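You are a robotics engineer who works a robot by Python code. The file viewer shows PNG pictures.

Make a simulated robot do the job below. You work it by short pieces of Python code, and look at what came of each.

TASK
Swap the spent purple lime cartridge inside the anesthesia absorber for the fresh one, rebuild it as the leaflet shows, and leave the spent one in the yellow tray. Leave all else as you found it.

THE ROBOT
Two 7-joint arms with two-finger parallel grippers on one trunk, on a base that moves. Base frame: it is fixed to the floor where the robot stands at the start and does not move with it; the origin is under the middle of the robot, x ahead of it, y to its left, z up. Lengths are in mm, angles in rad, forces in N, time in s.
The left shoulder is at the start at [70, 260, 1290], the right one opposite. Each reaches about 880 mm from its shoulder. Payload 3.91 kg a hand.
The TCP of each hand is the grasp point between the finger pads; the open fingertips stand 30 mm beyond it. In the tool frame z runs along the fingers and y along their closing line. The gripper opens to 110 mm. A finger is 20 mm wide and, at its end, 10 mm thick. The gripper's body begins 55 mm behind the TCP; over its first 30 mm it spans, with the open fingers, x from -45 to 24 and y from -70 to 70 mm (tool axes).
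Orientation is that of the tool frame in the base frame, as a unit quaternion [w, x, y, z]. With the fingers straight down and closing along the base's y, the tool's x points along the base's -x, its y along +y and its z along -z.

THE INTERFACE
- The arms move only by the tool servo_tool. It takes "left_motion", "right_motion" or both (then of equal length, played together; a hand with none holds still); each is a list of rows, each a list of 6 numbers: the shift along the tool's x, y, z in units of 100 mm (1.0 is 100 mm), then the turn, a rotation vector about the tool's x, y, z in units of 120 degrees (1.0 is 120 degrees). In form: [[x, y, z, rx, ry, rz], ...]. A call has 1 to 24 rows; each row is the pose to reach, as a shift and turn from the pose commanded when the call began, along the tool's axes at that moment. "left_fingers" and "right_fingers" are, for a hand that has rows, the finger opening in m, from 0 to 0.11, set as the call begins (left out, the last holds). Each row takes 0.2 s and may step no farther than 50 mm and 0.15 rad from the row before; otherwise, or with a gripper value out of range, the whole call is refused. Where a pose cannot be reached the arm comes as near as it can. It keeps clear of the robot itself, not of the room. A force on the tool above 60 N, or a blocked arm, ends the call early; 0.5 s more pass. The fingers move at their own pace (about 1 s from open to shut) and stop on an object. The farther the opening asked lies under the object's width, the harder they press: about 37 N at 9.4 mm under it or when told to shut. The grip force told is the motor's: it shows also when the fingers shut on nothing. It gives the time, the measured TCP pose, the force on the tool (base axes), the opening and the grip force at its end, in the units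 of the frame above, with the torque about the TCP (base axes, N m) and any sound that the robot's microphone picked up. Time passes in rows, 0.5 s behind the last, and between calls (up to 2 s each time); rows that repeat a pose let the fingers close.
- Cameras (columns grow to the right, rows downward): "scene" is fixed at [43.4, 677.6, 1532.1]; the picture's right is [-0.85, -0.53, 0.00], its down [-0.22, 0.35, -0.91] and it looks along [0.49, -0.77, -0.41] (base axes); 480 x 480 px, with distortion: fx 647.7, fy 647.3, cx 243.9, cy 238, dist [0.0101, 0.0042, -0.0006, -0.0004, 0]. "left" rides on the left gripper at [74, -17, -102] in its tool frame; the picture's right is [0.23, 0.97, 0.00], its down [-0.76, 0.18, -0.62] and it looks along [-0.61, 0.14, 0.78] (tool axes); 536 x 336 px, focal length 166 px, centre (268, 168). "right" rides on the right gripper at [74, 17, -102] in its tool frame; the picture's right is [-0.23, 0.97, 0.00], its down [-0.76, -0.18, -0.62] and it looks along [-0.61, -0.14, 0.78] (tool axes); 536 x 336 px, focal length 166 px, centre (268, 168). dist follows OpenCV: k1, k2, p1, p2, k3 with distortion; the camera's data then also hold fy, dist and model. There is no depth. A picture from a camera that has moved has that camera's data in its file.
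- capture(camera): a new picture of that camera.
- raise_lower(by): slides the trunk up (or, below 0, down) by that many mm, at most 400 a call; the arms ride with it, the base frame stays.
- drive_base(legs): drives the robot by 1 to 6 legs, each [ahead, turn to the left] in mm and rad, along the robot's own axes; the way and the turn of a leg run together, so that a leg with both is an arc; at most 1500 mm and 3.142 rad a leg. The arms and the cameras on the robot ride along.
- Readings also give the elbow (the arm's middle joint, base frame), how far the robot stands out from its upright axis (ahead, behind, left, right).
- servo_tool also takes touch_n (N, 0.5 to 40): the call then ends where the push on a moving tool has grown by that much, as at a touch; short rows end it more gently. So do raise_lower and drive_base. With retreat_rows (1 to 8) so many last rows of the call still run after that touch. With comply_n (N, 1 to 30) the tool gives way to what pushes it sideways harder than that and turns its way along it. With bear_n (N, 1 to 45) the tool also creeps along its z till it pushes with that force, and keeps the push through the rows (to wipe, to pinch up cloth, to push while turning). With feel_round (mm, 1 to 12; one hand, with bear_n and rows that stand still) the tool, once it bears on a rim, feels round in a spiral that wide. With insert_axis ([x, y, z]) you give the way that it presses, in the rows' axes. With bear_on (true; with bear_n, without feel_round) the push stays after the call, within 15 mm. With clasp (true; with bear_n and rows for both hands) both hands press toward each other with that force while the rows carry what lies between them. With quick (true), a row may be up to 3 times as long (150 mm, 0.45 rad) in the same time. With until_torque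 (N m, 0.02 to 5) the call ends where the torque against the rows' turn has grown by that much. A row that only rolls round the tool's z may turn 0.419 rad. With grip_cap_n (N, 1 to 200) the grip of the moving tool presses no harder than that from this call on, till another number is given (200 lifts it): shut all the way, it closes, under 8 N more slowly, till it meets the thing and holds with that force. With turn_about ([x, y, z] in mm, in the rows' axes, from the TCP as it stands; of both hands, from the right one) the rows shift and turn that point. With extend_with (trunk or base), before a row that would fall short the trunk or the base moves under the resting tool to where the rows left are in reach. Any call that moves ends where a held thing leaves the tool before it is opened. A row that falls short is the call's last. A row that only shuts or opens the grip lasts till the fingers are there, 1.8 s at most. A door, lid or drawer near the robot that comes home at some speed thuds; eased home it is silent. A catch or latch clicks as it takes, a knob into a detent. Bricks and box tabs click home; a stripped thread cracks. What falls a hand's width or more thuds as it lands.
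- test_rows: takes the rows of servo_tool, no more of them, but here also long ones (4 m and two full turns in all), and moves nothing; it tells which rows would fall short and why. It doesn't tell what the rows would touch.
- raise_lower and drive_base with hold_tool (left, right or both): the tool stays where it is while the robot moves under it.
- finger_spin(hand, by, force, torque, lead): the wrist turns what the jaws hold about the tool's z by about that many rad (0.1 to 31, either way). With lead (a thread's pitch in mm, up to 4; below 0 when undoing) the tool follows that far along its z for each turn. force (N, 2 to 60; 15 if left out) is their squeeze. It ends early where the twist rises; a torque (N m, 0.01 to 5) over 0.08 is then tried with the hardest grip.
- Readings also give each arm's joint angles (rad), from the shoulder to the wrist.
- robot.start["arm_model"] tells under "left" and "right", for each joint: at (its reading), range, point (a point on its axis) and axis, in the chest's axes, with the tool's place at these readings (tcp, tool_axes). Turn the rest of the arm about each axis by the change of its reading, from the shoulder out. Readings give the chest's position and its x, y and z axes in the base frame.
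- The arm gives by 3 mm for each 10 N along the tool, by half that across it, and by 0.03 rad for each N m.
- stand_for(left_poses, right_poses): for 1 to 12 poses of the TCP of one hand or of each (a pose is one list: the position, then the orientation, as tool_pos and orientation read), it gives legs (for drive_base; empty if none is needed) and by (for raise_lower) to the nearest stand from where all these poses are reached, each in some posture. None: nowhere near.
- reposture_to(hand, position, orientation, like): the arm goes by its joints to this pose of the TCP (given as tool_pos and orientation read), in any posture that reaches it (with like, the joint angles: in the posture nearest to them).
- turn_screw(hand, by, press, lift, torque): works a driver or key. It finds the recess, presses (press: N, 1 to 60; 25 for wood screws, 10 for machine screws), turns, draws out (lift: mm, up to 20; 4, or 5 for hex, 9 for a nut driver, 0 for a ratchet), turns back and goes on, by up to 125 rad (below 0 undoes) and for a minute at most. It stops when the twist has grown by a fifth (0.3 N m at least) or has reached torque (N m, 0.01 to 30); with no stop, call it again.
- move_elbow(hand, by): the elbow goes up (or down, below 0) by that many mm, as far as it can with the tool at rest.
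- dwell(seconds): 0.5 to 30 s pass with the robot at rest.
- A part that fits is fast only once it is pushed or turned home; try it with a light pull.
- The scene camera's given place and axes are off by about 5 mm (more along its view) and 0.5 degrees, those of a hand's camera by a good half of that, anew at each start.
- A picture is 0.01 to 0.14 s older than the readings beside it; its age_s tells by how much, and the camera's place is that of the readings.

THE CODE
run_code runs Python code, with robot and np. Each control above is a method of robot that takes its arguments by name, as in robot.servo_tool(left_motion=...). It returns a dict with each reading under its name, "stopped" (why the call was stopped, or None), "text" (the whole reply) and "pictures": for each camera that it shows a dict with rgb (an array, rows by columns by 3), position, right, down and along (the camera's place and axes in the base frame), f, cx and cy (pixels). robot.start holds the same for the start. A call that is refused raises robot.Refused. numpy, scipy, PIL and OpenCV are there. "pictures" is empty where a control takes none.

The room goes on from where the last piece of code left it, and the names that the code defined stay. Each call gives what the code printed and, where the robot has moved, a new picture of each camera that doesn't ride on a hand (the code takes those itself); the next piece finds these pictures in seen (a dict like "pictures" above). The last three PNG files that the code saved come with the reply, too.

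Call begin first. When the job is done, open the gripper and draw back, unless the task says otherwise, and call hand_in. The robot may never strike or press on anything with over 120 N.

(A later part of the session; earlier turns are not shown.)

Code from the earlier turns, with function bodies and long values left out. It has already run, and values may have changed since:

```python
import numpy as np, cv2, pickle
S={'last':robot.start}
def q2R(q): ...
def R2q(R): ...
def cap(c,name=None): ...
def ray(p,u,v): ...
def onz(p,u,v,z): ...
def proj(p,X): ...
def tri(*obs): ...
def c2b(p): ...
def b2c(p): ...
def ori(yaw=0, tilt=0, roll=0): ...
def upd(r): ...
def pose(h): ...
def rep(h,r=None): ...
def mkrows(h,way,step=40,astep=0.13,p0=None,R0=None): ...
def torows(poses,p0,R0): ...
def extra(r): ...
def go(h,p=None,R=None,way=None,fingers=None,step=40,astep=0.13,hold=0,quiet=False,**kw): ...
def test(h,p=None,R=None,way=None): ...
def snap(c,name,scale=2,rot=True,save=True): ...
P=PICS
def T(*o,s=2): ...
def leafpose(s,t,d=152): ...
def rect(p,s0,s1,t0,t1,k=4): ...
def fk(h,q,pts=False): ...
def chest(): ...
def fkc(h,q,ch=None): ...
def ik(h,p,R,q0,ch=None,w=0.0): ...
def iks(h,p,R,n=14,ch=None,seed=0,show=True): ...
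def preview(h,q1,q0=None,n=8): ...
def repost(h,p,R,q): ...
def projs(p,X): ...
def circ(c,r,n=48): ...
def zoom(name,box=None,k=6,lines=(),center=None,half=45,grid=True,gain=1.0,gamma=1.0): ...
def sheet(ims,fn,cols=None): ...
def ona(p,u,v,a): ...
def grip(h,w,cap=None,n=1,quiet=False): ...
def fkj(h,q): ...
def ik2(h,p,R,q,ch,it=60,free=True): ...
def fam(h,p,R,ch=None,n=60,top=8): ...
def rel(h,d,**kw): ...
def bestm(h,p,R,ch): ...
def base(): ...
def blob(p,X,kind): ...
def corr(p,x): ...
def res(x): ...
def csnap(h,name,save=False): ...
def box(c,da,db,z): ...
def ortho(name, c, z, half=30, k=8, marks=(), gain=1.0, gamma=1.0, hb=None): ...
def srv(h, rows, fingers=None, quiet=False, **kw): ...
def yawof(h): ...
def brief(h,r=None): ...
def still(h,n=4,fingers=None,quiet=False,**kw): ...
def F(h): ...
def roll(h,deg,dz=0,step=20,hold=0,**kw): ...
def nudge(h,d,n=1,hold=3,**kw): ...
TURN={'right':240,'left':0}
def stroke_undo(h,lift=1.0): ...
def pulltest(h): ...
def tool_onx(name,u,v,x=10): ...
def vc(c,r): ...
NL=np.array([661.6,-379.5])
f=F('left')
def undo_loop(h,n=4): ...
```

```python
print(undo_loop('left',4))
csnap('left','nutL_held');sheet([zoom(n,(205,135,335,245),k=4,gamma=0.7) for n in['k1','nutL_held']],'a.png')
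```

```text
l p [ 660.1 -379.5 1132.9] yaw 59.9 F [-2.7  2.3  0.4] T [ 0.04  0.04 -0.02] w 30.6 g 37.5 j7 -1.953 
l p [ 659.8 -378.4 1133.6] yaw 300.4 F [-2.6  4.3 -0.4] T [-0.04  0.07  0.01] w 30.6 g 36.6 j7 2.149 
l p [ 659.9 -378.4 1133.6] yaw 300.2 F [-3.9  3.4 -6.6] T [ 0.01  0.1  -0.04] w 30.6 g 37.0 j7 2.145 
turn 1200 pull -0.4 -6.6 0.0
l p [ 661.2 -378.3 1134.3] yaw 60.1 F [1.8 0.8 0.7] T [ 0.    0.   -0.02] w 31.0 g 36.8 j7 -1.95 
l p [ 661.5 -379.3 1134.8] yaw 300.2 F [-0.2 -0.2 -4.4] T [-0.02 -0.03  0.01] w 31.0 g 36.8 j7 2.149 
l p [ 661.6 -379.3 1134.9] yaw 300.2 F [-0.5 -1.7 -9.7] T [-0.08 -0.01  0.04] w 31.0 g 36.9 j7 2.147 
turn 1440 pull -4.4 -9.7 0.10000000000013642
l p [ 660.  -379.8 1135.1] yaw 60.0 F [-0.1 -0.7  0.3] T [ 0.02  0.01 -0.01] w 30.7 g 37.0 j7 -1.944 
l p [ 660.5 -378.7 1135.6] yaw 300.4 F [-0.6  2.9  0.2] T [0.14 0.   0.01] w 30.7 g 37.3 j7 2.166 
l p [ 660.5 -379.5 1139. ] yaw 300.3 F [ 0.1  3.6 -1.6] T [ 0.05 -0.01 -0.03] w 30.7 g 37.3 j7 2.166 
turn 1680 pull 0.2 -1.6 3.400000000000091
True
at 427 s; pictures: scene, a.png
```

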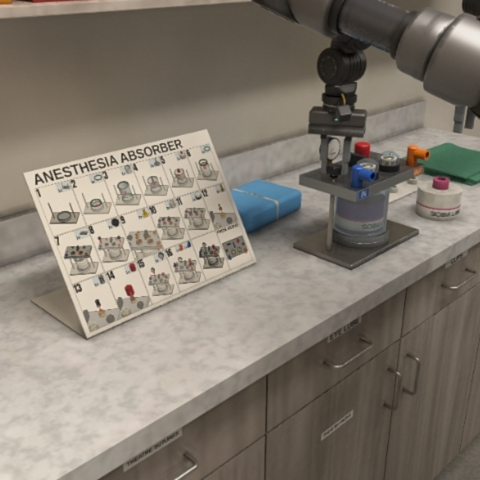

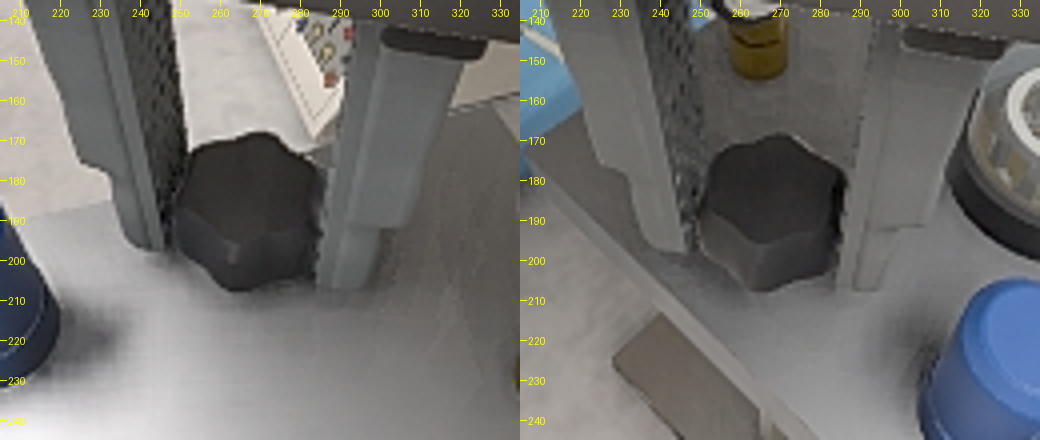

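```python
NL=np.array([660.5,-379.0])
nudge('left',[0,0.5,0])
nudge('left',[0,0,25],n=5,hold=2,touch_n=5)
csnap('left','k3')
nudge('left',[0,0,55],n=2,hold=1)
go('left',way=[([610,-200,1215],ori(240,0)),([590,30,1100],ori(180,0)),([590,30,985],ori(180,0))],step=35,hold=1)
nudge('left',[0,0,-40],n=14,hold=0,touch_n=2)
zoom('k3',(205,135,335,245),k=5,gamma=0.7).save('a.png')
```

```text
l p [ 660.5 -379.5 1139.2] yaw 300.3 F [-0.3  3.  -1.4] T [ 0.07  0.01 -0.03] w 30.7 g 37.3 j7 2.166 
l p [ 659.6 -378.6 1163.2] yaw 300.1 F [-0.2  0.7 -0.9] T [-0.01 -0.    0.  ] w 30.7 g 36.5 j7 2.161 
l p [ 660.5 -377.  1219.7] yaw 300.0 F [-0.3  0.1  0.4] T [ 0.01 -0.03 -0.02] w 30.7 g 37.5 j7 2.161 
   ["left joints allow a turn about the tool's z of: [2.094, -3.84]"]
   ["left joints allow a turn about the tool's z of: [2.094, -4.014]"]
left t 436.9 p [588.6  30.1 983.9] z [ 0.004  0.    -1.   ] y [ 0.002 -1.    -0.   ] F [-0.5 -0.8 -0.5] T [ 0.01 -0.03  0.01] w 30.7 g 36.7 | stop: None
   err 1.8 mm 0.004 rad q [ 1.67  1.19 -2.18  1.83 -1.06 -0.09 -0.96]
l p [588.6  29.  957. ] yaw 180.1 F [1.1 1.2 1.3] T [-0.01  0.02 -0.01] w 30.7 g 38.0 j7 -0.97 ["stopped in row 11 (left hand): the force on the tool changed by as much as was asked; the commanded pose now lies on the row's line, as far along as the tool got"]
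at 440 s; pictures: scene, a.png
```

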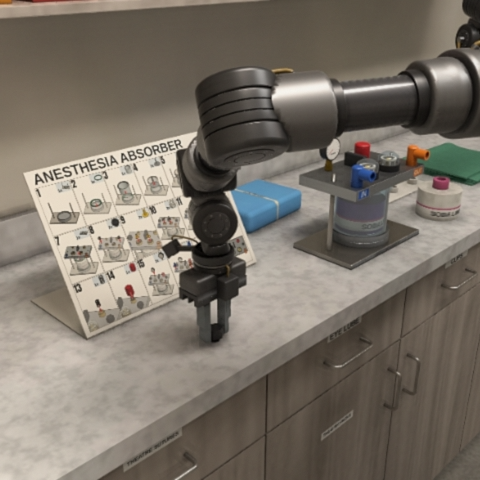

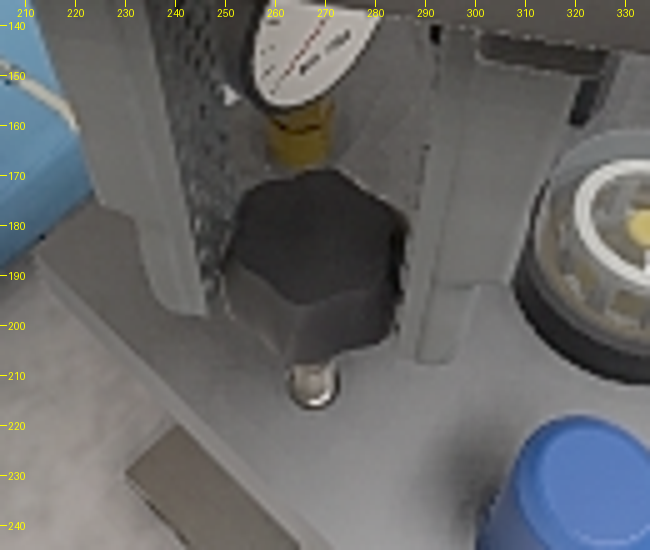

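```python
still('left',3)
csnap('left','nutL_down');NLD=pose('left')[0].copy()
still('left',3,48)
csnap('left','k4')
nudge('left',[0,0,60],n=3,hold=1)
csnap('left','k5')
go('left',way=[([600,0,1150],None),([620,-250,1230],None),([672,-487,1220],ori(180,0))],fingers=36,hold=1)
csnap('left','h0',True)
sheet([ortho(n,[662,-487],1090,85,3,hb=140) for n in['h0','rb']]+[ortho(n,[662,-487],1118,85,3,hb=140) for n in['h0','rb']],'a.png',2)
```

```text
l p [588.4  28.8 957. ] yaw 180.1 F [-0.2 -0.3 -0.1] T [-0.    0.01  0.01] w 30.7 g 37.2 j7 -0.97 
l p [588.5  28.8 956.9] yaw 180.1 F [ 0.8  0.3 -0.4] T [-0.02  0.01  0.  ] w 48.0 g 0.0 j7 -0.97 
l p [ 588.4   30.  1020.2] yaw 180.1 F [-0.3  0.8  0.1] T [-0.03 -0.01  0.01] w 48.0 g 0.0 j7 -0.93 
   ["left joints allow a turn about the tool's z of: [3.316, -2.967]"]
left t 446.7 p [ 673.1 -488.7 1216.9] z [ 0.002  0.    -1.   ] y [ 0.002 -1.    -0.   ] F [ 0.3  0.3 -0.4] T [ 0.02 -0.03  0.  ] w 35.8 g 0.0 | stop: None
   err 3.7 mm 0.003 rad q [ 2.06 -0.08 -1.91  1.53 -1.22  0.51  0.06]
at 447 s; pictures: scene, h0.png, a.png
```

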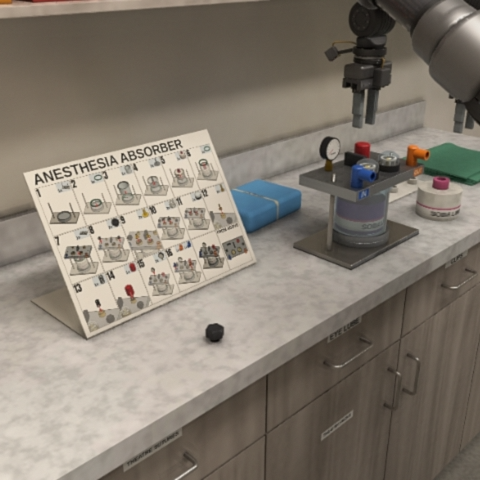

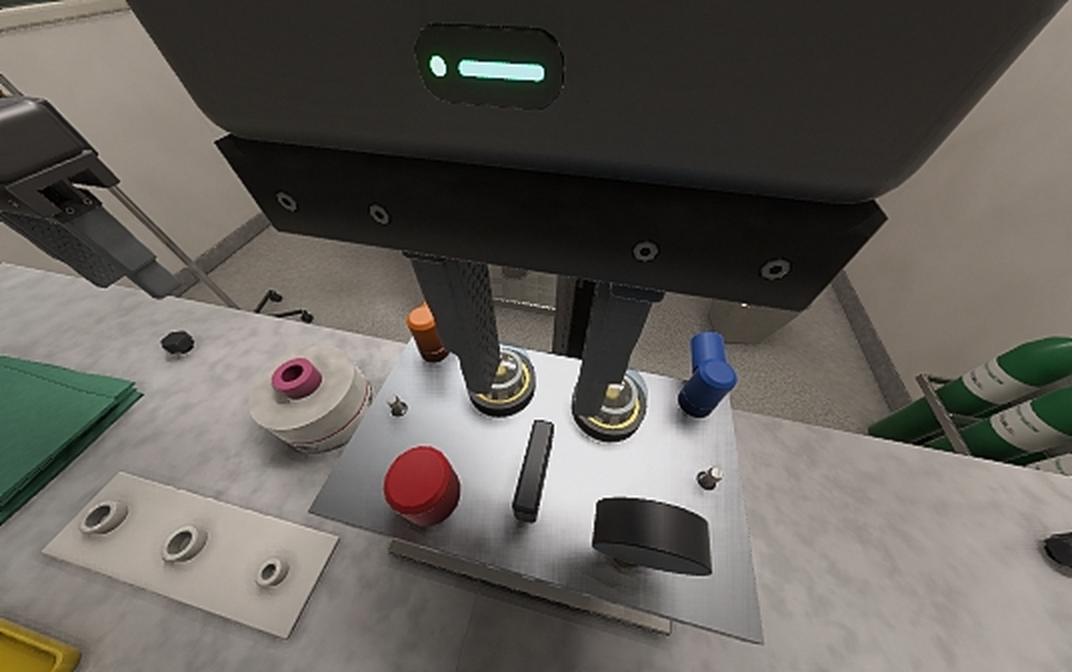

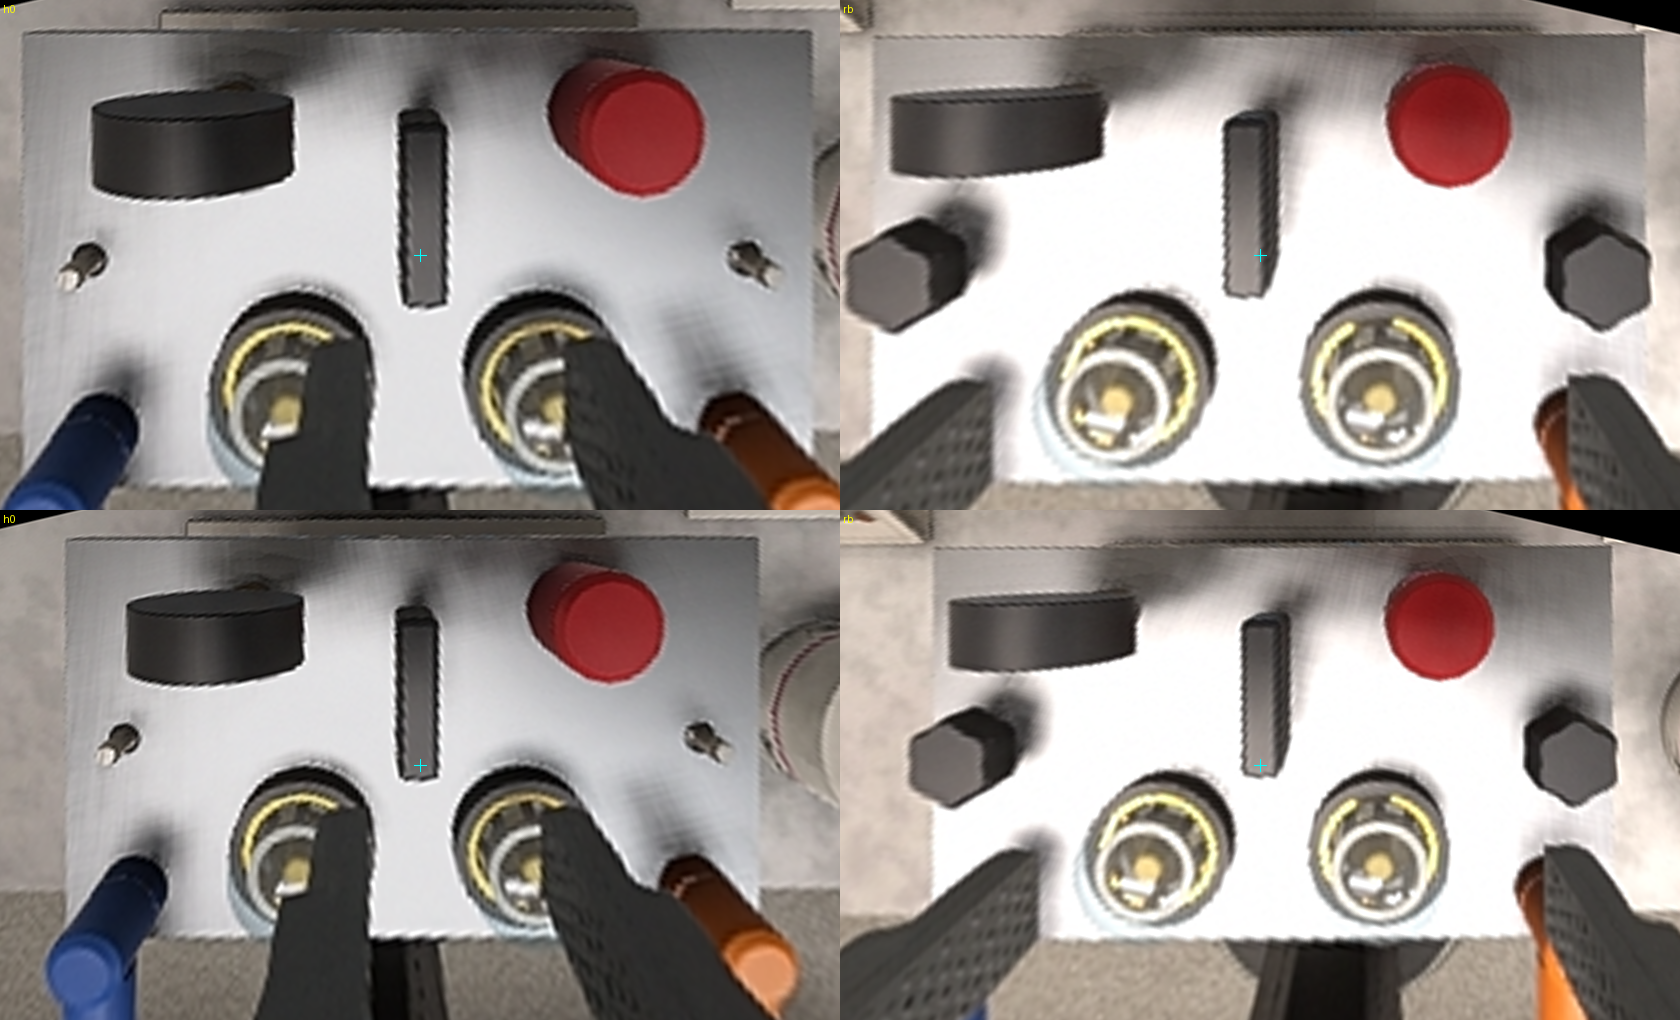

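```python
go('left',[668.5,-486.7,1160],ori(180.2,0),fingers=28,step=20,hold=2,quiet=True)
go('left',[668.5,-486.7,1140],ori(180.2,0),step=10,hold=2,quiet=True)
nudge('left',[0,0,-25],n=10,hold=0,touch_n=3)
nudge('left',[0,0,3])
csnap('left','h1')
still('left',4,0,grip_cap_n=12,quiet=True);still('left',5)
csnap('left','h2',True)
```

```text
l p [ 668.  -487.  1123.4] yaw 180.1 F [-0.3 -0.6  0. ] T [-0.01 -0.04  0.02] w 27.9 g 0.1 j7 0.105 ["stopped in row 10 (left hand): the force on the tool changed by as much as was asked; the commanded pose now lies on the row's line, as far along as the tool got"]
l p [ 667.4 -487.1 1124. ] yaw 180.1 F [-1.   0.2 -0.5] T [ 0.01 -0.03 -0.02] w 27.9 g 0.0 j7 0.105 
l p [ 667.3 -487.3 1124.4] yaw 180.1 F [ 0.4 -2.5  0.5] T [-0.09  0.03 -0.03] w 14.2 g 11.2 j7 0.105
at 456 s; pictures: scene, h2.png
```

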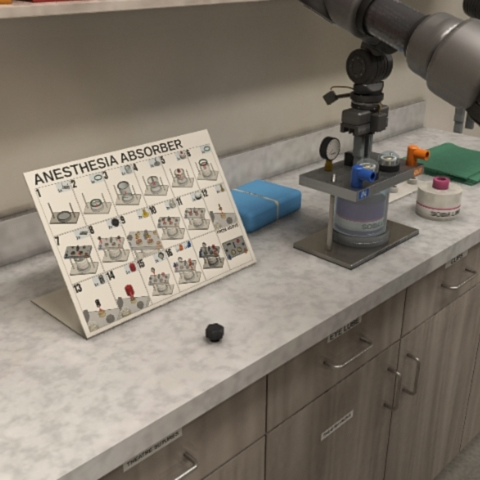

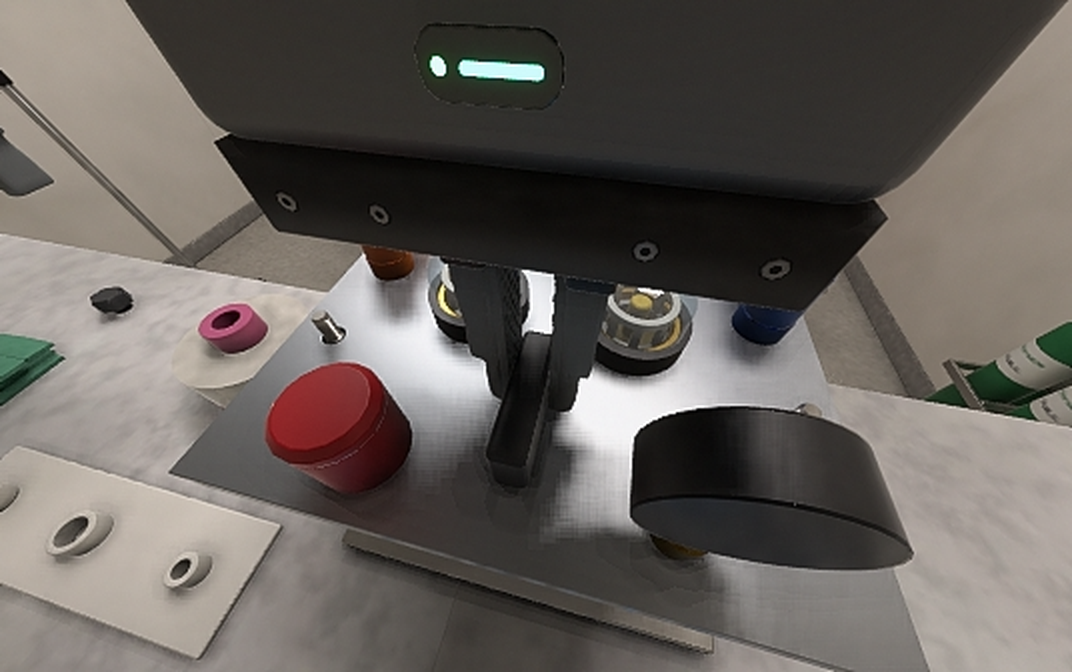

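```python
go('right',way=[([700,-800,1150],ori(120,20)),([715,-730,1075],ori(98,52))],fingers=110,quiet=True)
csnap('right','w0')
nudge('left',[0,-0.4,0])
still('left',5,0,grip_cap_n=200)
csnap('left','head_home');HH=pose('left')
for i in range(4):
    nudge('left',[0,0,2],n=2,hold=3)
    if abs(F('left')[2])>30:break
csnap('left','h3');csnap('right','w1')
sheet([zoom(n,(170,120,330,260),k=5) for n in['w0','w1']],'a.png')
```

```text
l p [ 667.3 -487.3 1124.4] yaw 180.1 F [-1.8  0.5  0.7] T [-0.05 -0.05 -0.03] w 14.2 g 11.4 j7 0.105 
l p [ 667.3 -487.3 1124.4] yaw 180.1 F [-0.3  1.1  0.5] T [-0.03 -0.01  0.  ] w 14.1 g 37.2 j7 0.105 
l p [ 667.4 -487.3 1124.4] yaw 180.1 F [-1.   1.  -6.3] T [-0.03 -0.03  0.05] w 14.1 g 36.8 j7 0.105 
l p [ 667.4 -487.3 1124.4] yaw 180.1 F [-2.6  0.5 -7.9] T [-0.02 -0.06  0.  ] w 14.1 g 36.9 j7 0.105 
l p [ 667.4 -485.8 1126.1] yaw 180.1 F [ -0.7  -0.6 -12.5] T [-0.02 -0.08  0.03] w 14.1 g 37.2 j7 0.106 
l p [ 667.7 -486.2 1127.6] yaw 180.1 F [ -3.7   0.2 -14.3] T [-0.02 -0.01  0.04] w 14.1 g 37.1 j7 0.103
at 466 s; pictures: scene, a.png
```

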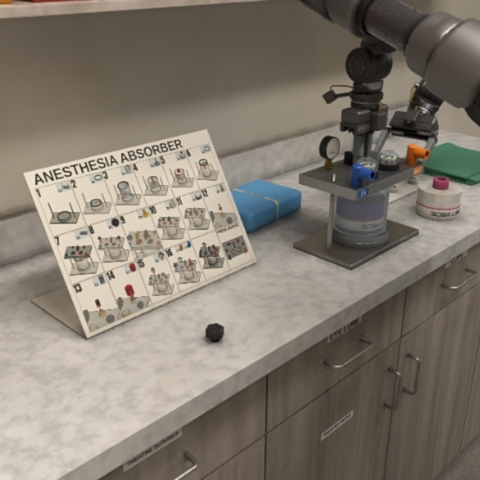

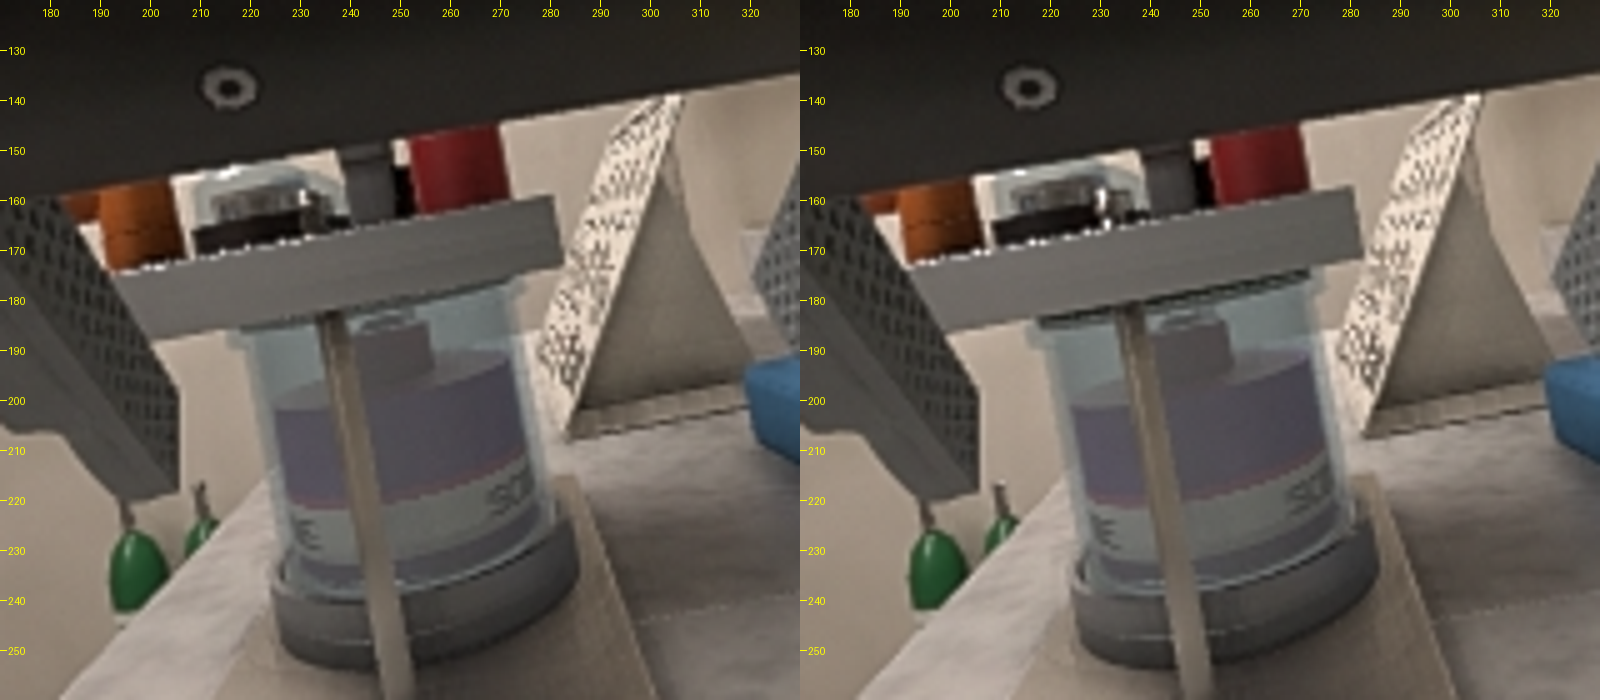

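```python
LOG=[]
for i in range(9):
    f=F('left')
    nudge('left',[float(np.clip(f[0]*0.1,-.5,.5)),float(np.clip(f[1]*0.1,-.5,.5)),5],n=3,hold=3)
    LOG.append((pose('left')[0],F('left')))
    if abs(F('left')[2])>24 or np.abs(F('left')[:2]).max()>10:break
csnap('left','h4',True);csnap('right','w2')
sheet([zoom(n,(170,120,330,260),k=5) for n in['w1','w2']],'a.png')
```

```text
l p [ 667.9 -485.7 1132.2] yaw 180.1 F [ -2.1  -1.2 -14.1] T [-0.06 -0.04  0.02] w 14.1 g 37.1 j7 0.105 
l p [ 667.6 -486.6 1137.3] yaw 180.1 F [  0.5  -0.3 -11.9] T [ 0.04 -0.08  0.02] w 14.1 g 36.9 j7 0.106 
l p [ 665.5 -485.3 1148.3] yaw 180.1 F [ -0.2  -0.  -12.2] T [ 0.01 -0.07  0.02] w 14.1 g 37.1 j7 0.106 
l p [ 667.4 -487.1 1152.3] yaw 180.1 F [ -0.8  -0.3 -12.6] T [-0.03 -0.09 -0.03] w 14.1 g 37.0 j7 0.106 
l p [ 666.6 -487.2 1157.5] yaw 180.1 F [ -0.2  -0.1 -13. ] T [-0.01 -0.08 -0.06] w 14.1 g 36.9 j7 0.101 
l p [ 667.4 -486.5 1161.6] yaw 180.1 F [ -0.2   0.1 -12. ] T [-0.02 -0.06  0.01] w 14.1 g 36.9 j7 0.101 
l p [ 667.1 -486.9 1167. ] yaw 180.1 F [  0.5   0.7 -13.6] T [-0.   -0.13 -0.01] w 14.1 g 37.4 j7 0.099 
l p [ 665.3 -485.7 1173.1] yaw 180.1 F [ -1.    0.6 -13.4] T [-0.07 -0.1  -0.01] w 14.1 g 36.9 j7 0.099 
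l p [ 667.5 -486.7 1176.7] yaw 180.1 F [  0.6   0.4 -12.1] T [ 0.01 -0.08  0.02] w 14.1 g 36.6 j7 0.096
at 478 s; pictures: scene, h4.png, a.png
```

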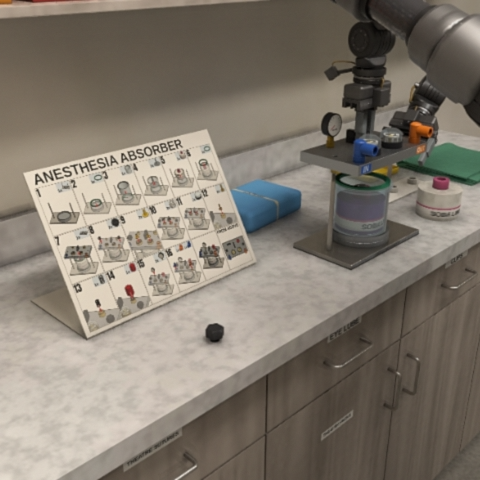

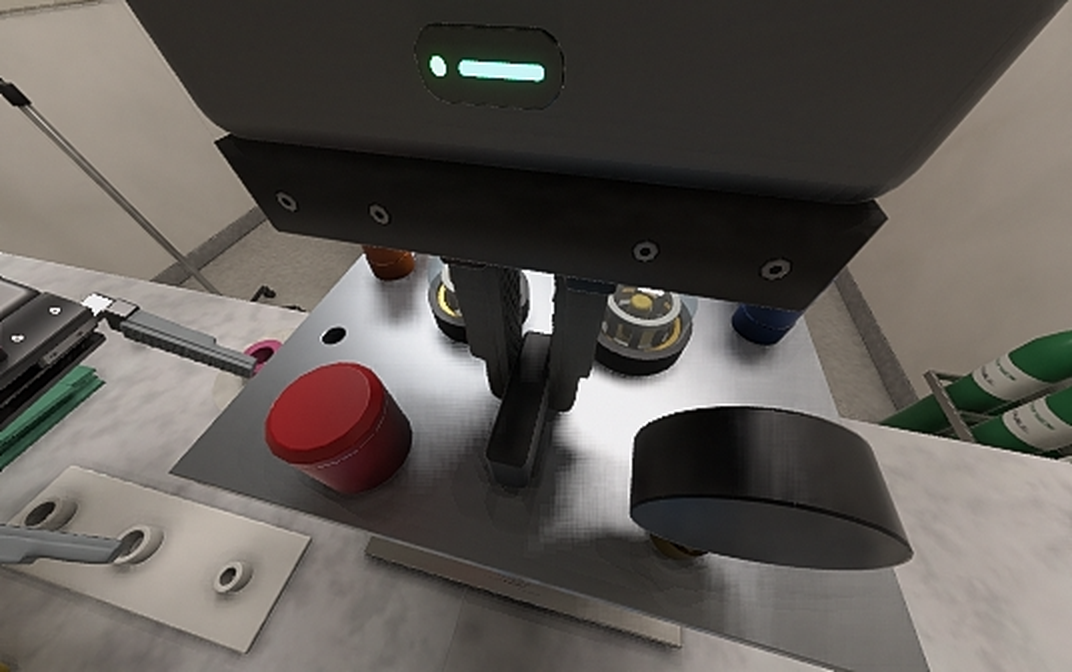

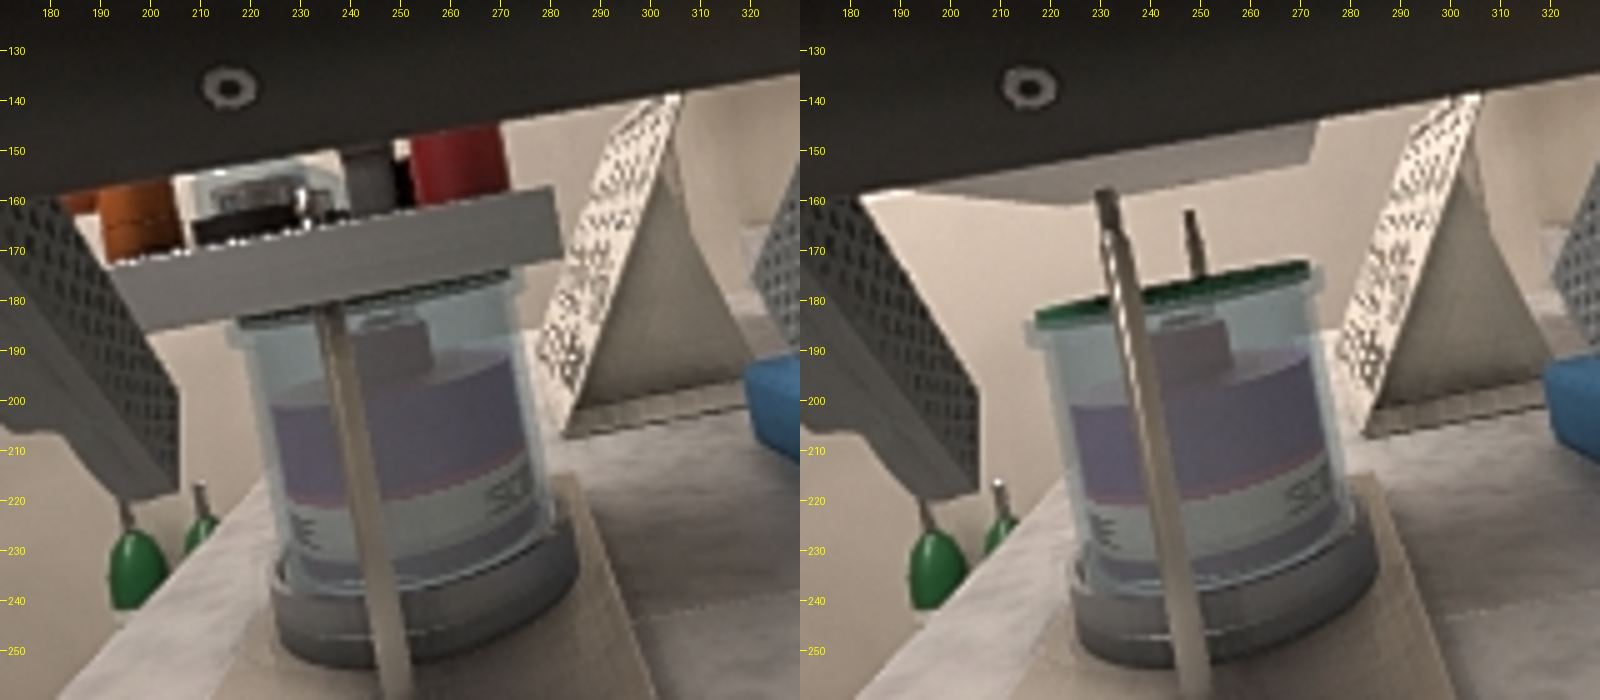

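```python
HLIFT=pose('left');HLOG=LOG
RH=HH[1].copy()
nudge('left',[0,0,15],n=3,hold=1)
def smooth(h,d,n,hold=1,**kw):
    R=pose(h)[1];t=R.T@np.array(d,float);rows=[[*(t*(1-np.cos(np.pi*i/n))/2),0] for i in range(1,n+1)];return srv(h,rows+[rows[-1]]*hold,**kw)
smooth('left',[-40,295,0],20)
csnap('left','h5')
smooth('left',[0,0,-195],16)
csnap('left','h6',True)
```

```text
l p [ 667.8 -487.8 1194.1] yaw 180.1 F [  0.2  -0.1 -12.2] T [ 0.01 -0.06 -0.01] w 14.1 g 37.2 j7 0.087 
l p [ 627.3 -190.3 1192.1] yaw 180.1 F [  0.1   0.7 -12.2] T [ 0.01 -0.07  0.02] w 14.1 g 37.0 j7 -0.164 
l p [ 628.1 -191.3  995.2] yaw 180.2 F [ -0.1  -0.2 -13.1] T [ 0.01 -0.07 -0.03] w 14.1 g 37.3 j7 -0.274
at 488 s; pictures: scene, h6.png
```

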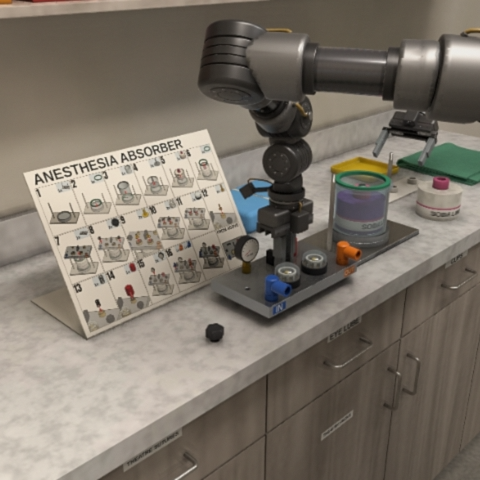

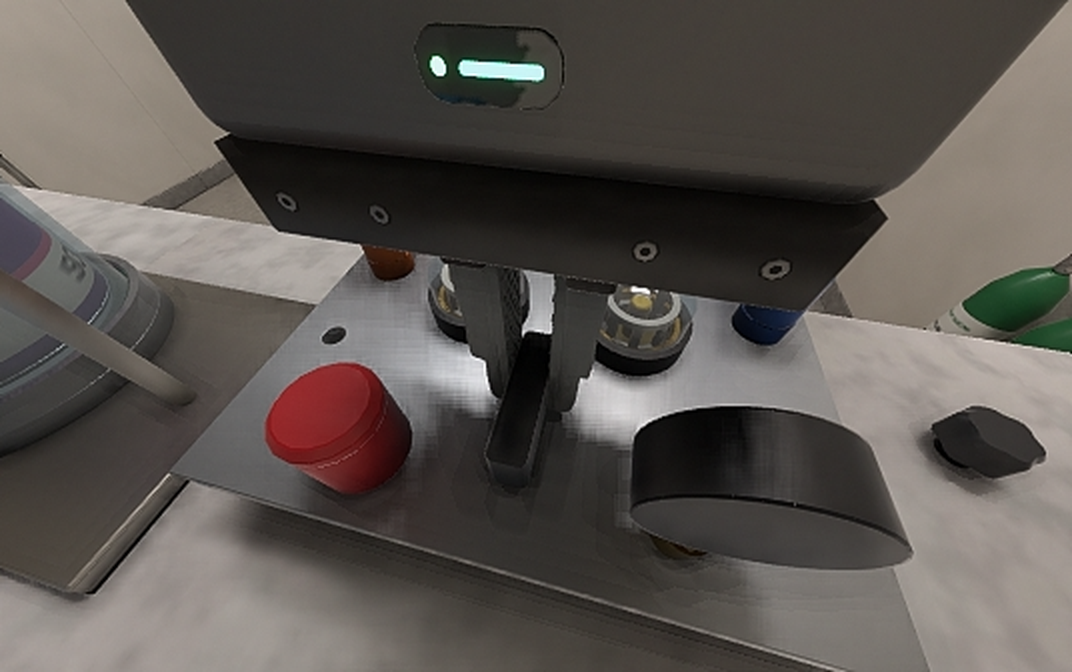

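```python
print(onz(P['h6'],78/2,592/2,930))
nudge('left',[0,0,-28],n=14,hold=0,touch_n=5)
for i in range(5):
    still('left',3)
    if F('left')[2]>-3:break
    nudge('left',[0,0,-1.5])
```

```text
[ 739.176 -350.811  930.   ]
l p [ 626.  -192.4  975.3] yaw 180.1 F [ -0.3   0.4 -11.2] T [ 0.18 -0.27 -0.06] w 14.1 g 36.8 j7 -0.302 ["stopped in row 13 (left hand): the force on the tool changed by as much as was asked; the commanded pose now lies on the row's line, as far along as the tool got"]
l p [ 627.  -190.5  974. ] yaw 180.1 F [  0.4  -0.2 -11.6] T [-0.18 -0.16  0.01] w 14.1 g 37.7 j7 -0.304 
l p [ 626.9 -190.6  973.9] yaw 180.1 F [-1.4 -0.2 -6.7] T [ 0.03 -0.26 -0.08] w 14.1 g 36.7 j7 -0.307 
l p [ 627.3 -190.6  973.9] yaw 180.1 F [ 0.3  0.2 -8.5] T [0.06 0.23 0.05] w 14.1 g 36.9 j7 -0.309 
l p [ 627.2 -190.5  973.9] yaw 180.1 F [ 3.   1.  -1.2] T [-0.13 -0.01 -0.02] w 14.1 g 37.2 j7 -0.309 
l p [ 627.2 -190.5  973.9] yaw 180.1 F [ 2.4  0.7 -2.4] T [-0.17 -0.07 -0.06] w 14.1 g 36.6 j7 -0.309
at 495 s; pictures: scene
```

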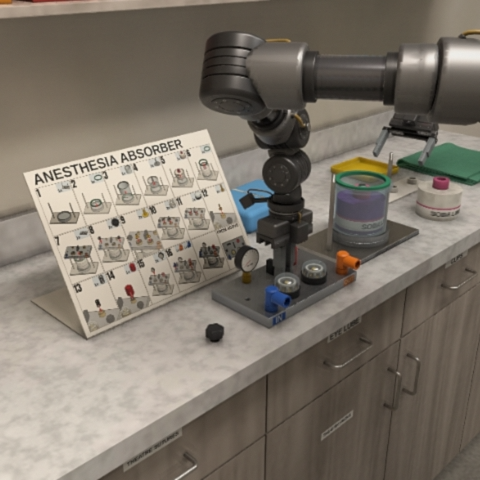

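```python
csnap('left','head_down');HD=pose('left')
still('left',3,28)
csnap('left','h7')
smooth('left',[0,0,110],8)
csnap('left','h8')
go('left',[640,-200,1200],None,quiet=True)
CX=np.array([660.9,-486.8])
go('right',way=[([700,-740,1170],ori(110,25)),([661,-600,1200],ori(160,0)),([661,-487,1165],ori(180,0))],hold=1)
csnap('right','g0',True)
ortho('g0',CX,1068,80,5,[50,55,60,65,70]).save('a.png')
```

```text
l p [ 626.  -192.2  973.6] yaw 180.1 F [ 0.1 -0.1  0.3] T [-0.02  0.01  0.  ] w 28.0 g 0.0 j7 -0.312 
l p [ 626.8 -191.9 1083. ] yaw 180.1 F [ 0.3 -0.5  0.3] T [ 0.   -0.02 -0.01] w 28.0 g 0.0 j7 -0.199 
   ["right joints allow a turn about the tool's z of: [2.967, -3.316]"]
right t 504.3 p [ 659.9 -485.3 1164.4] z [ 0.002 -0.002 -1.   ] y [ 0.002 -1.     0.002] F [ 0.   0.  -0.8] T [-0.03  0.01  0.01] w 110.1 g 0.0 | stop: None
   err 2.1 mm 0.003 rad q [ 1.96  0.01 -1.93  1.69 -1.17  0.35  0.09]
at 504 s; pictures: scene, g0.png, a.png
```

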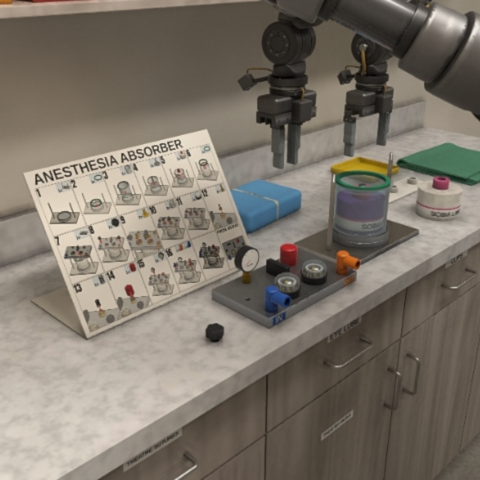

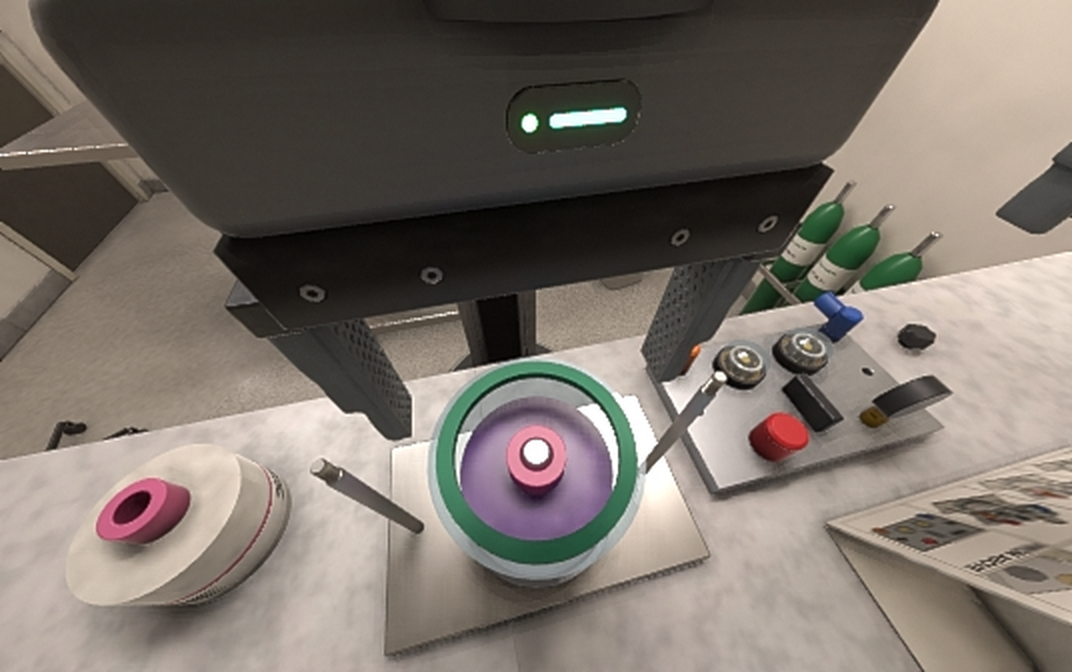

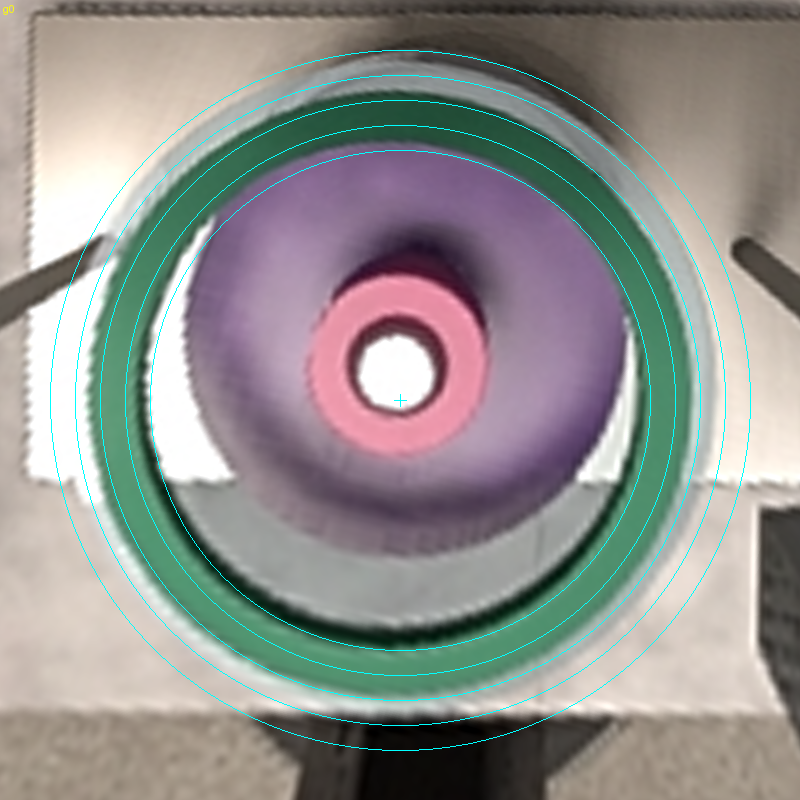

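```python
go('right',way=[([680,-620,1170],ori(130,15)),([715,-660,1110],ori(105,45)),([722,-612,1072],ori(108,48))],quiet=True,hold=1,step=25)
csnap('right','g1',True)
L=[circ([*CX,1068],60),circ([*CX,1062],65),circ([*CX,1052],20),circ([*CX,1030],52)]
sheet([zoom('g1',(170,130,330,290),k=5),zoom('g1',(170,130,330,290),k=5,lines=L)],'a.png')
```

```text
at 508 s; pictures: scene, g1.png, a.png
```

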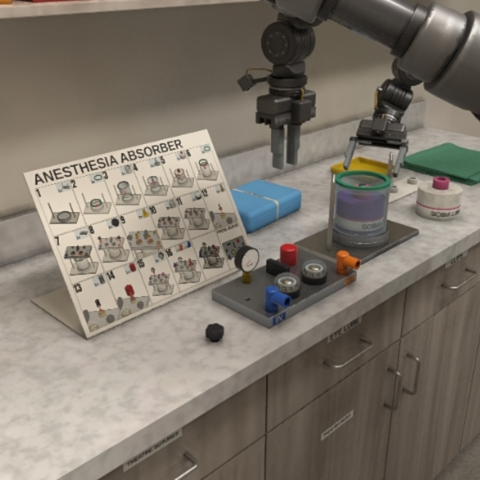

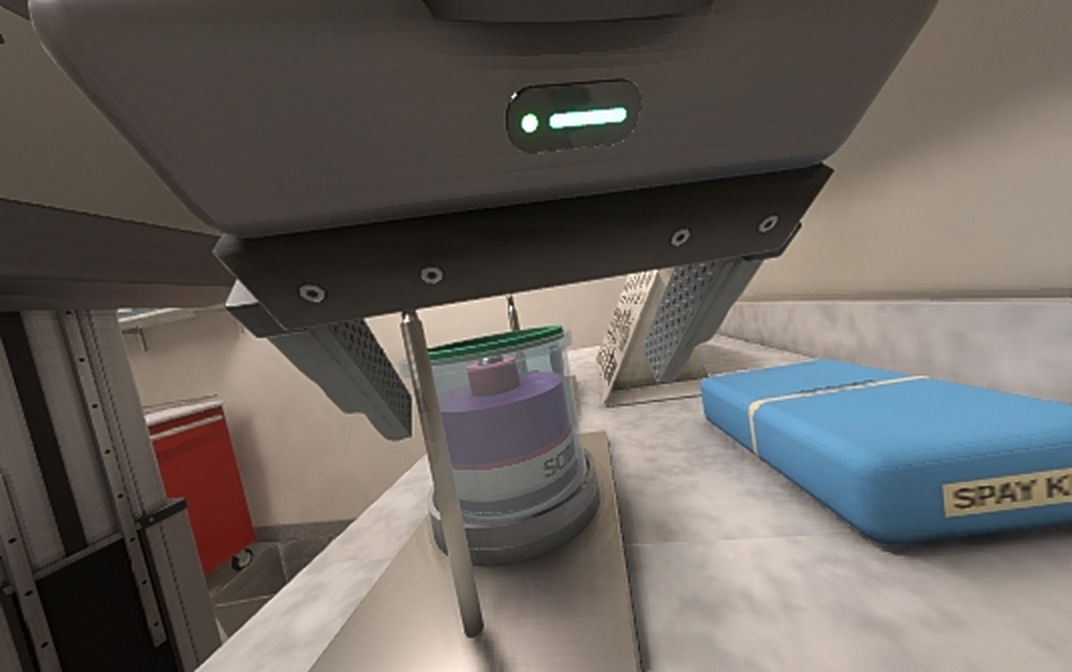

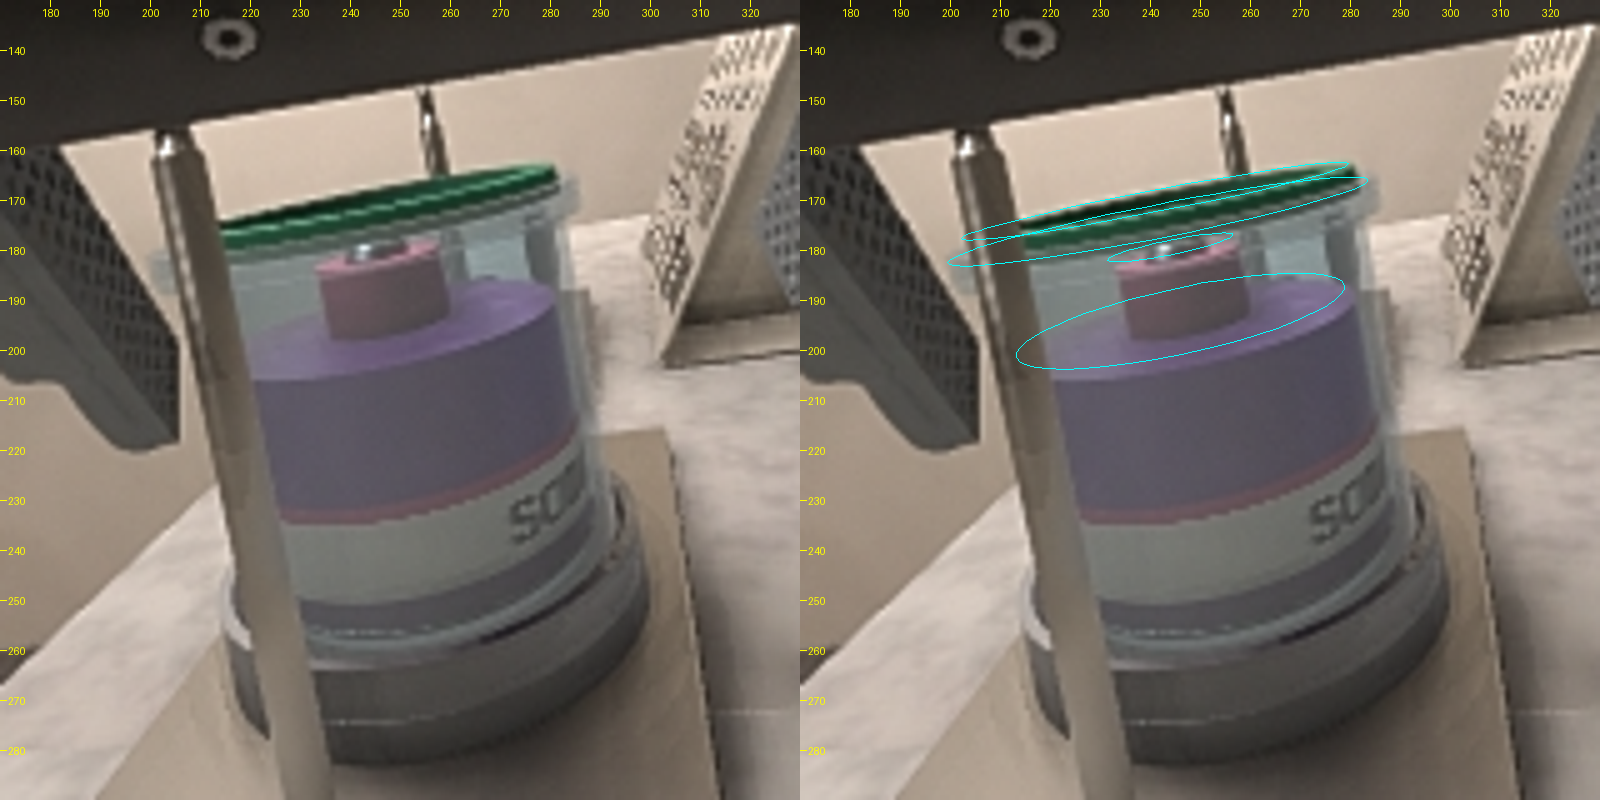

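```python
brief('right')
srv('right',[[0,0,-20,0],[0,0,-40,0],[0,0,-60,0],[0,0,-80,0]])
go('right',[715,-720,1085],ori(98,50),quiet=True,hold=1)
csnap('right','g2')
go('left',way=[([650,-350,1200],ori(200,0)),([661,-487,1160],ori(180,0))],fingers=60,quiet=True,hold=1)
csnap('left','g3')
go('left',[661,-487,1160],ori(270,0),quiet=True,hold=1)
csnap('left','g4')
sheet([ortho(n,CX,1067,72,5,[50,60]) for n in['g3','g4']],'a.png')
```

```text
r p [ 721.3 -614.6 1069.1] yaw 107.7 F [ 0.1 -0.8 -1. ] T [0.01 0.02 0.03] w 110.1 g 0.1 j7 0.627 
r p [ 738.9 -670.1 1124. ] yaw 107.5 F [-0.1 -0.1 -0.5] T [-0.01  0.01  0.01] w 110.1 g 0.0 j7 0.541
at 516 s; pictures: scene, a.png
```

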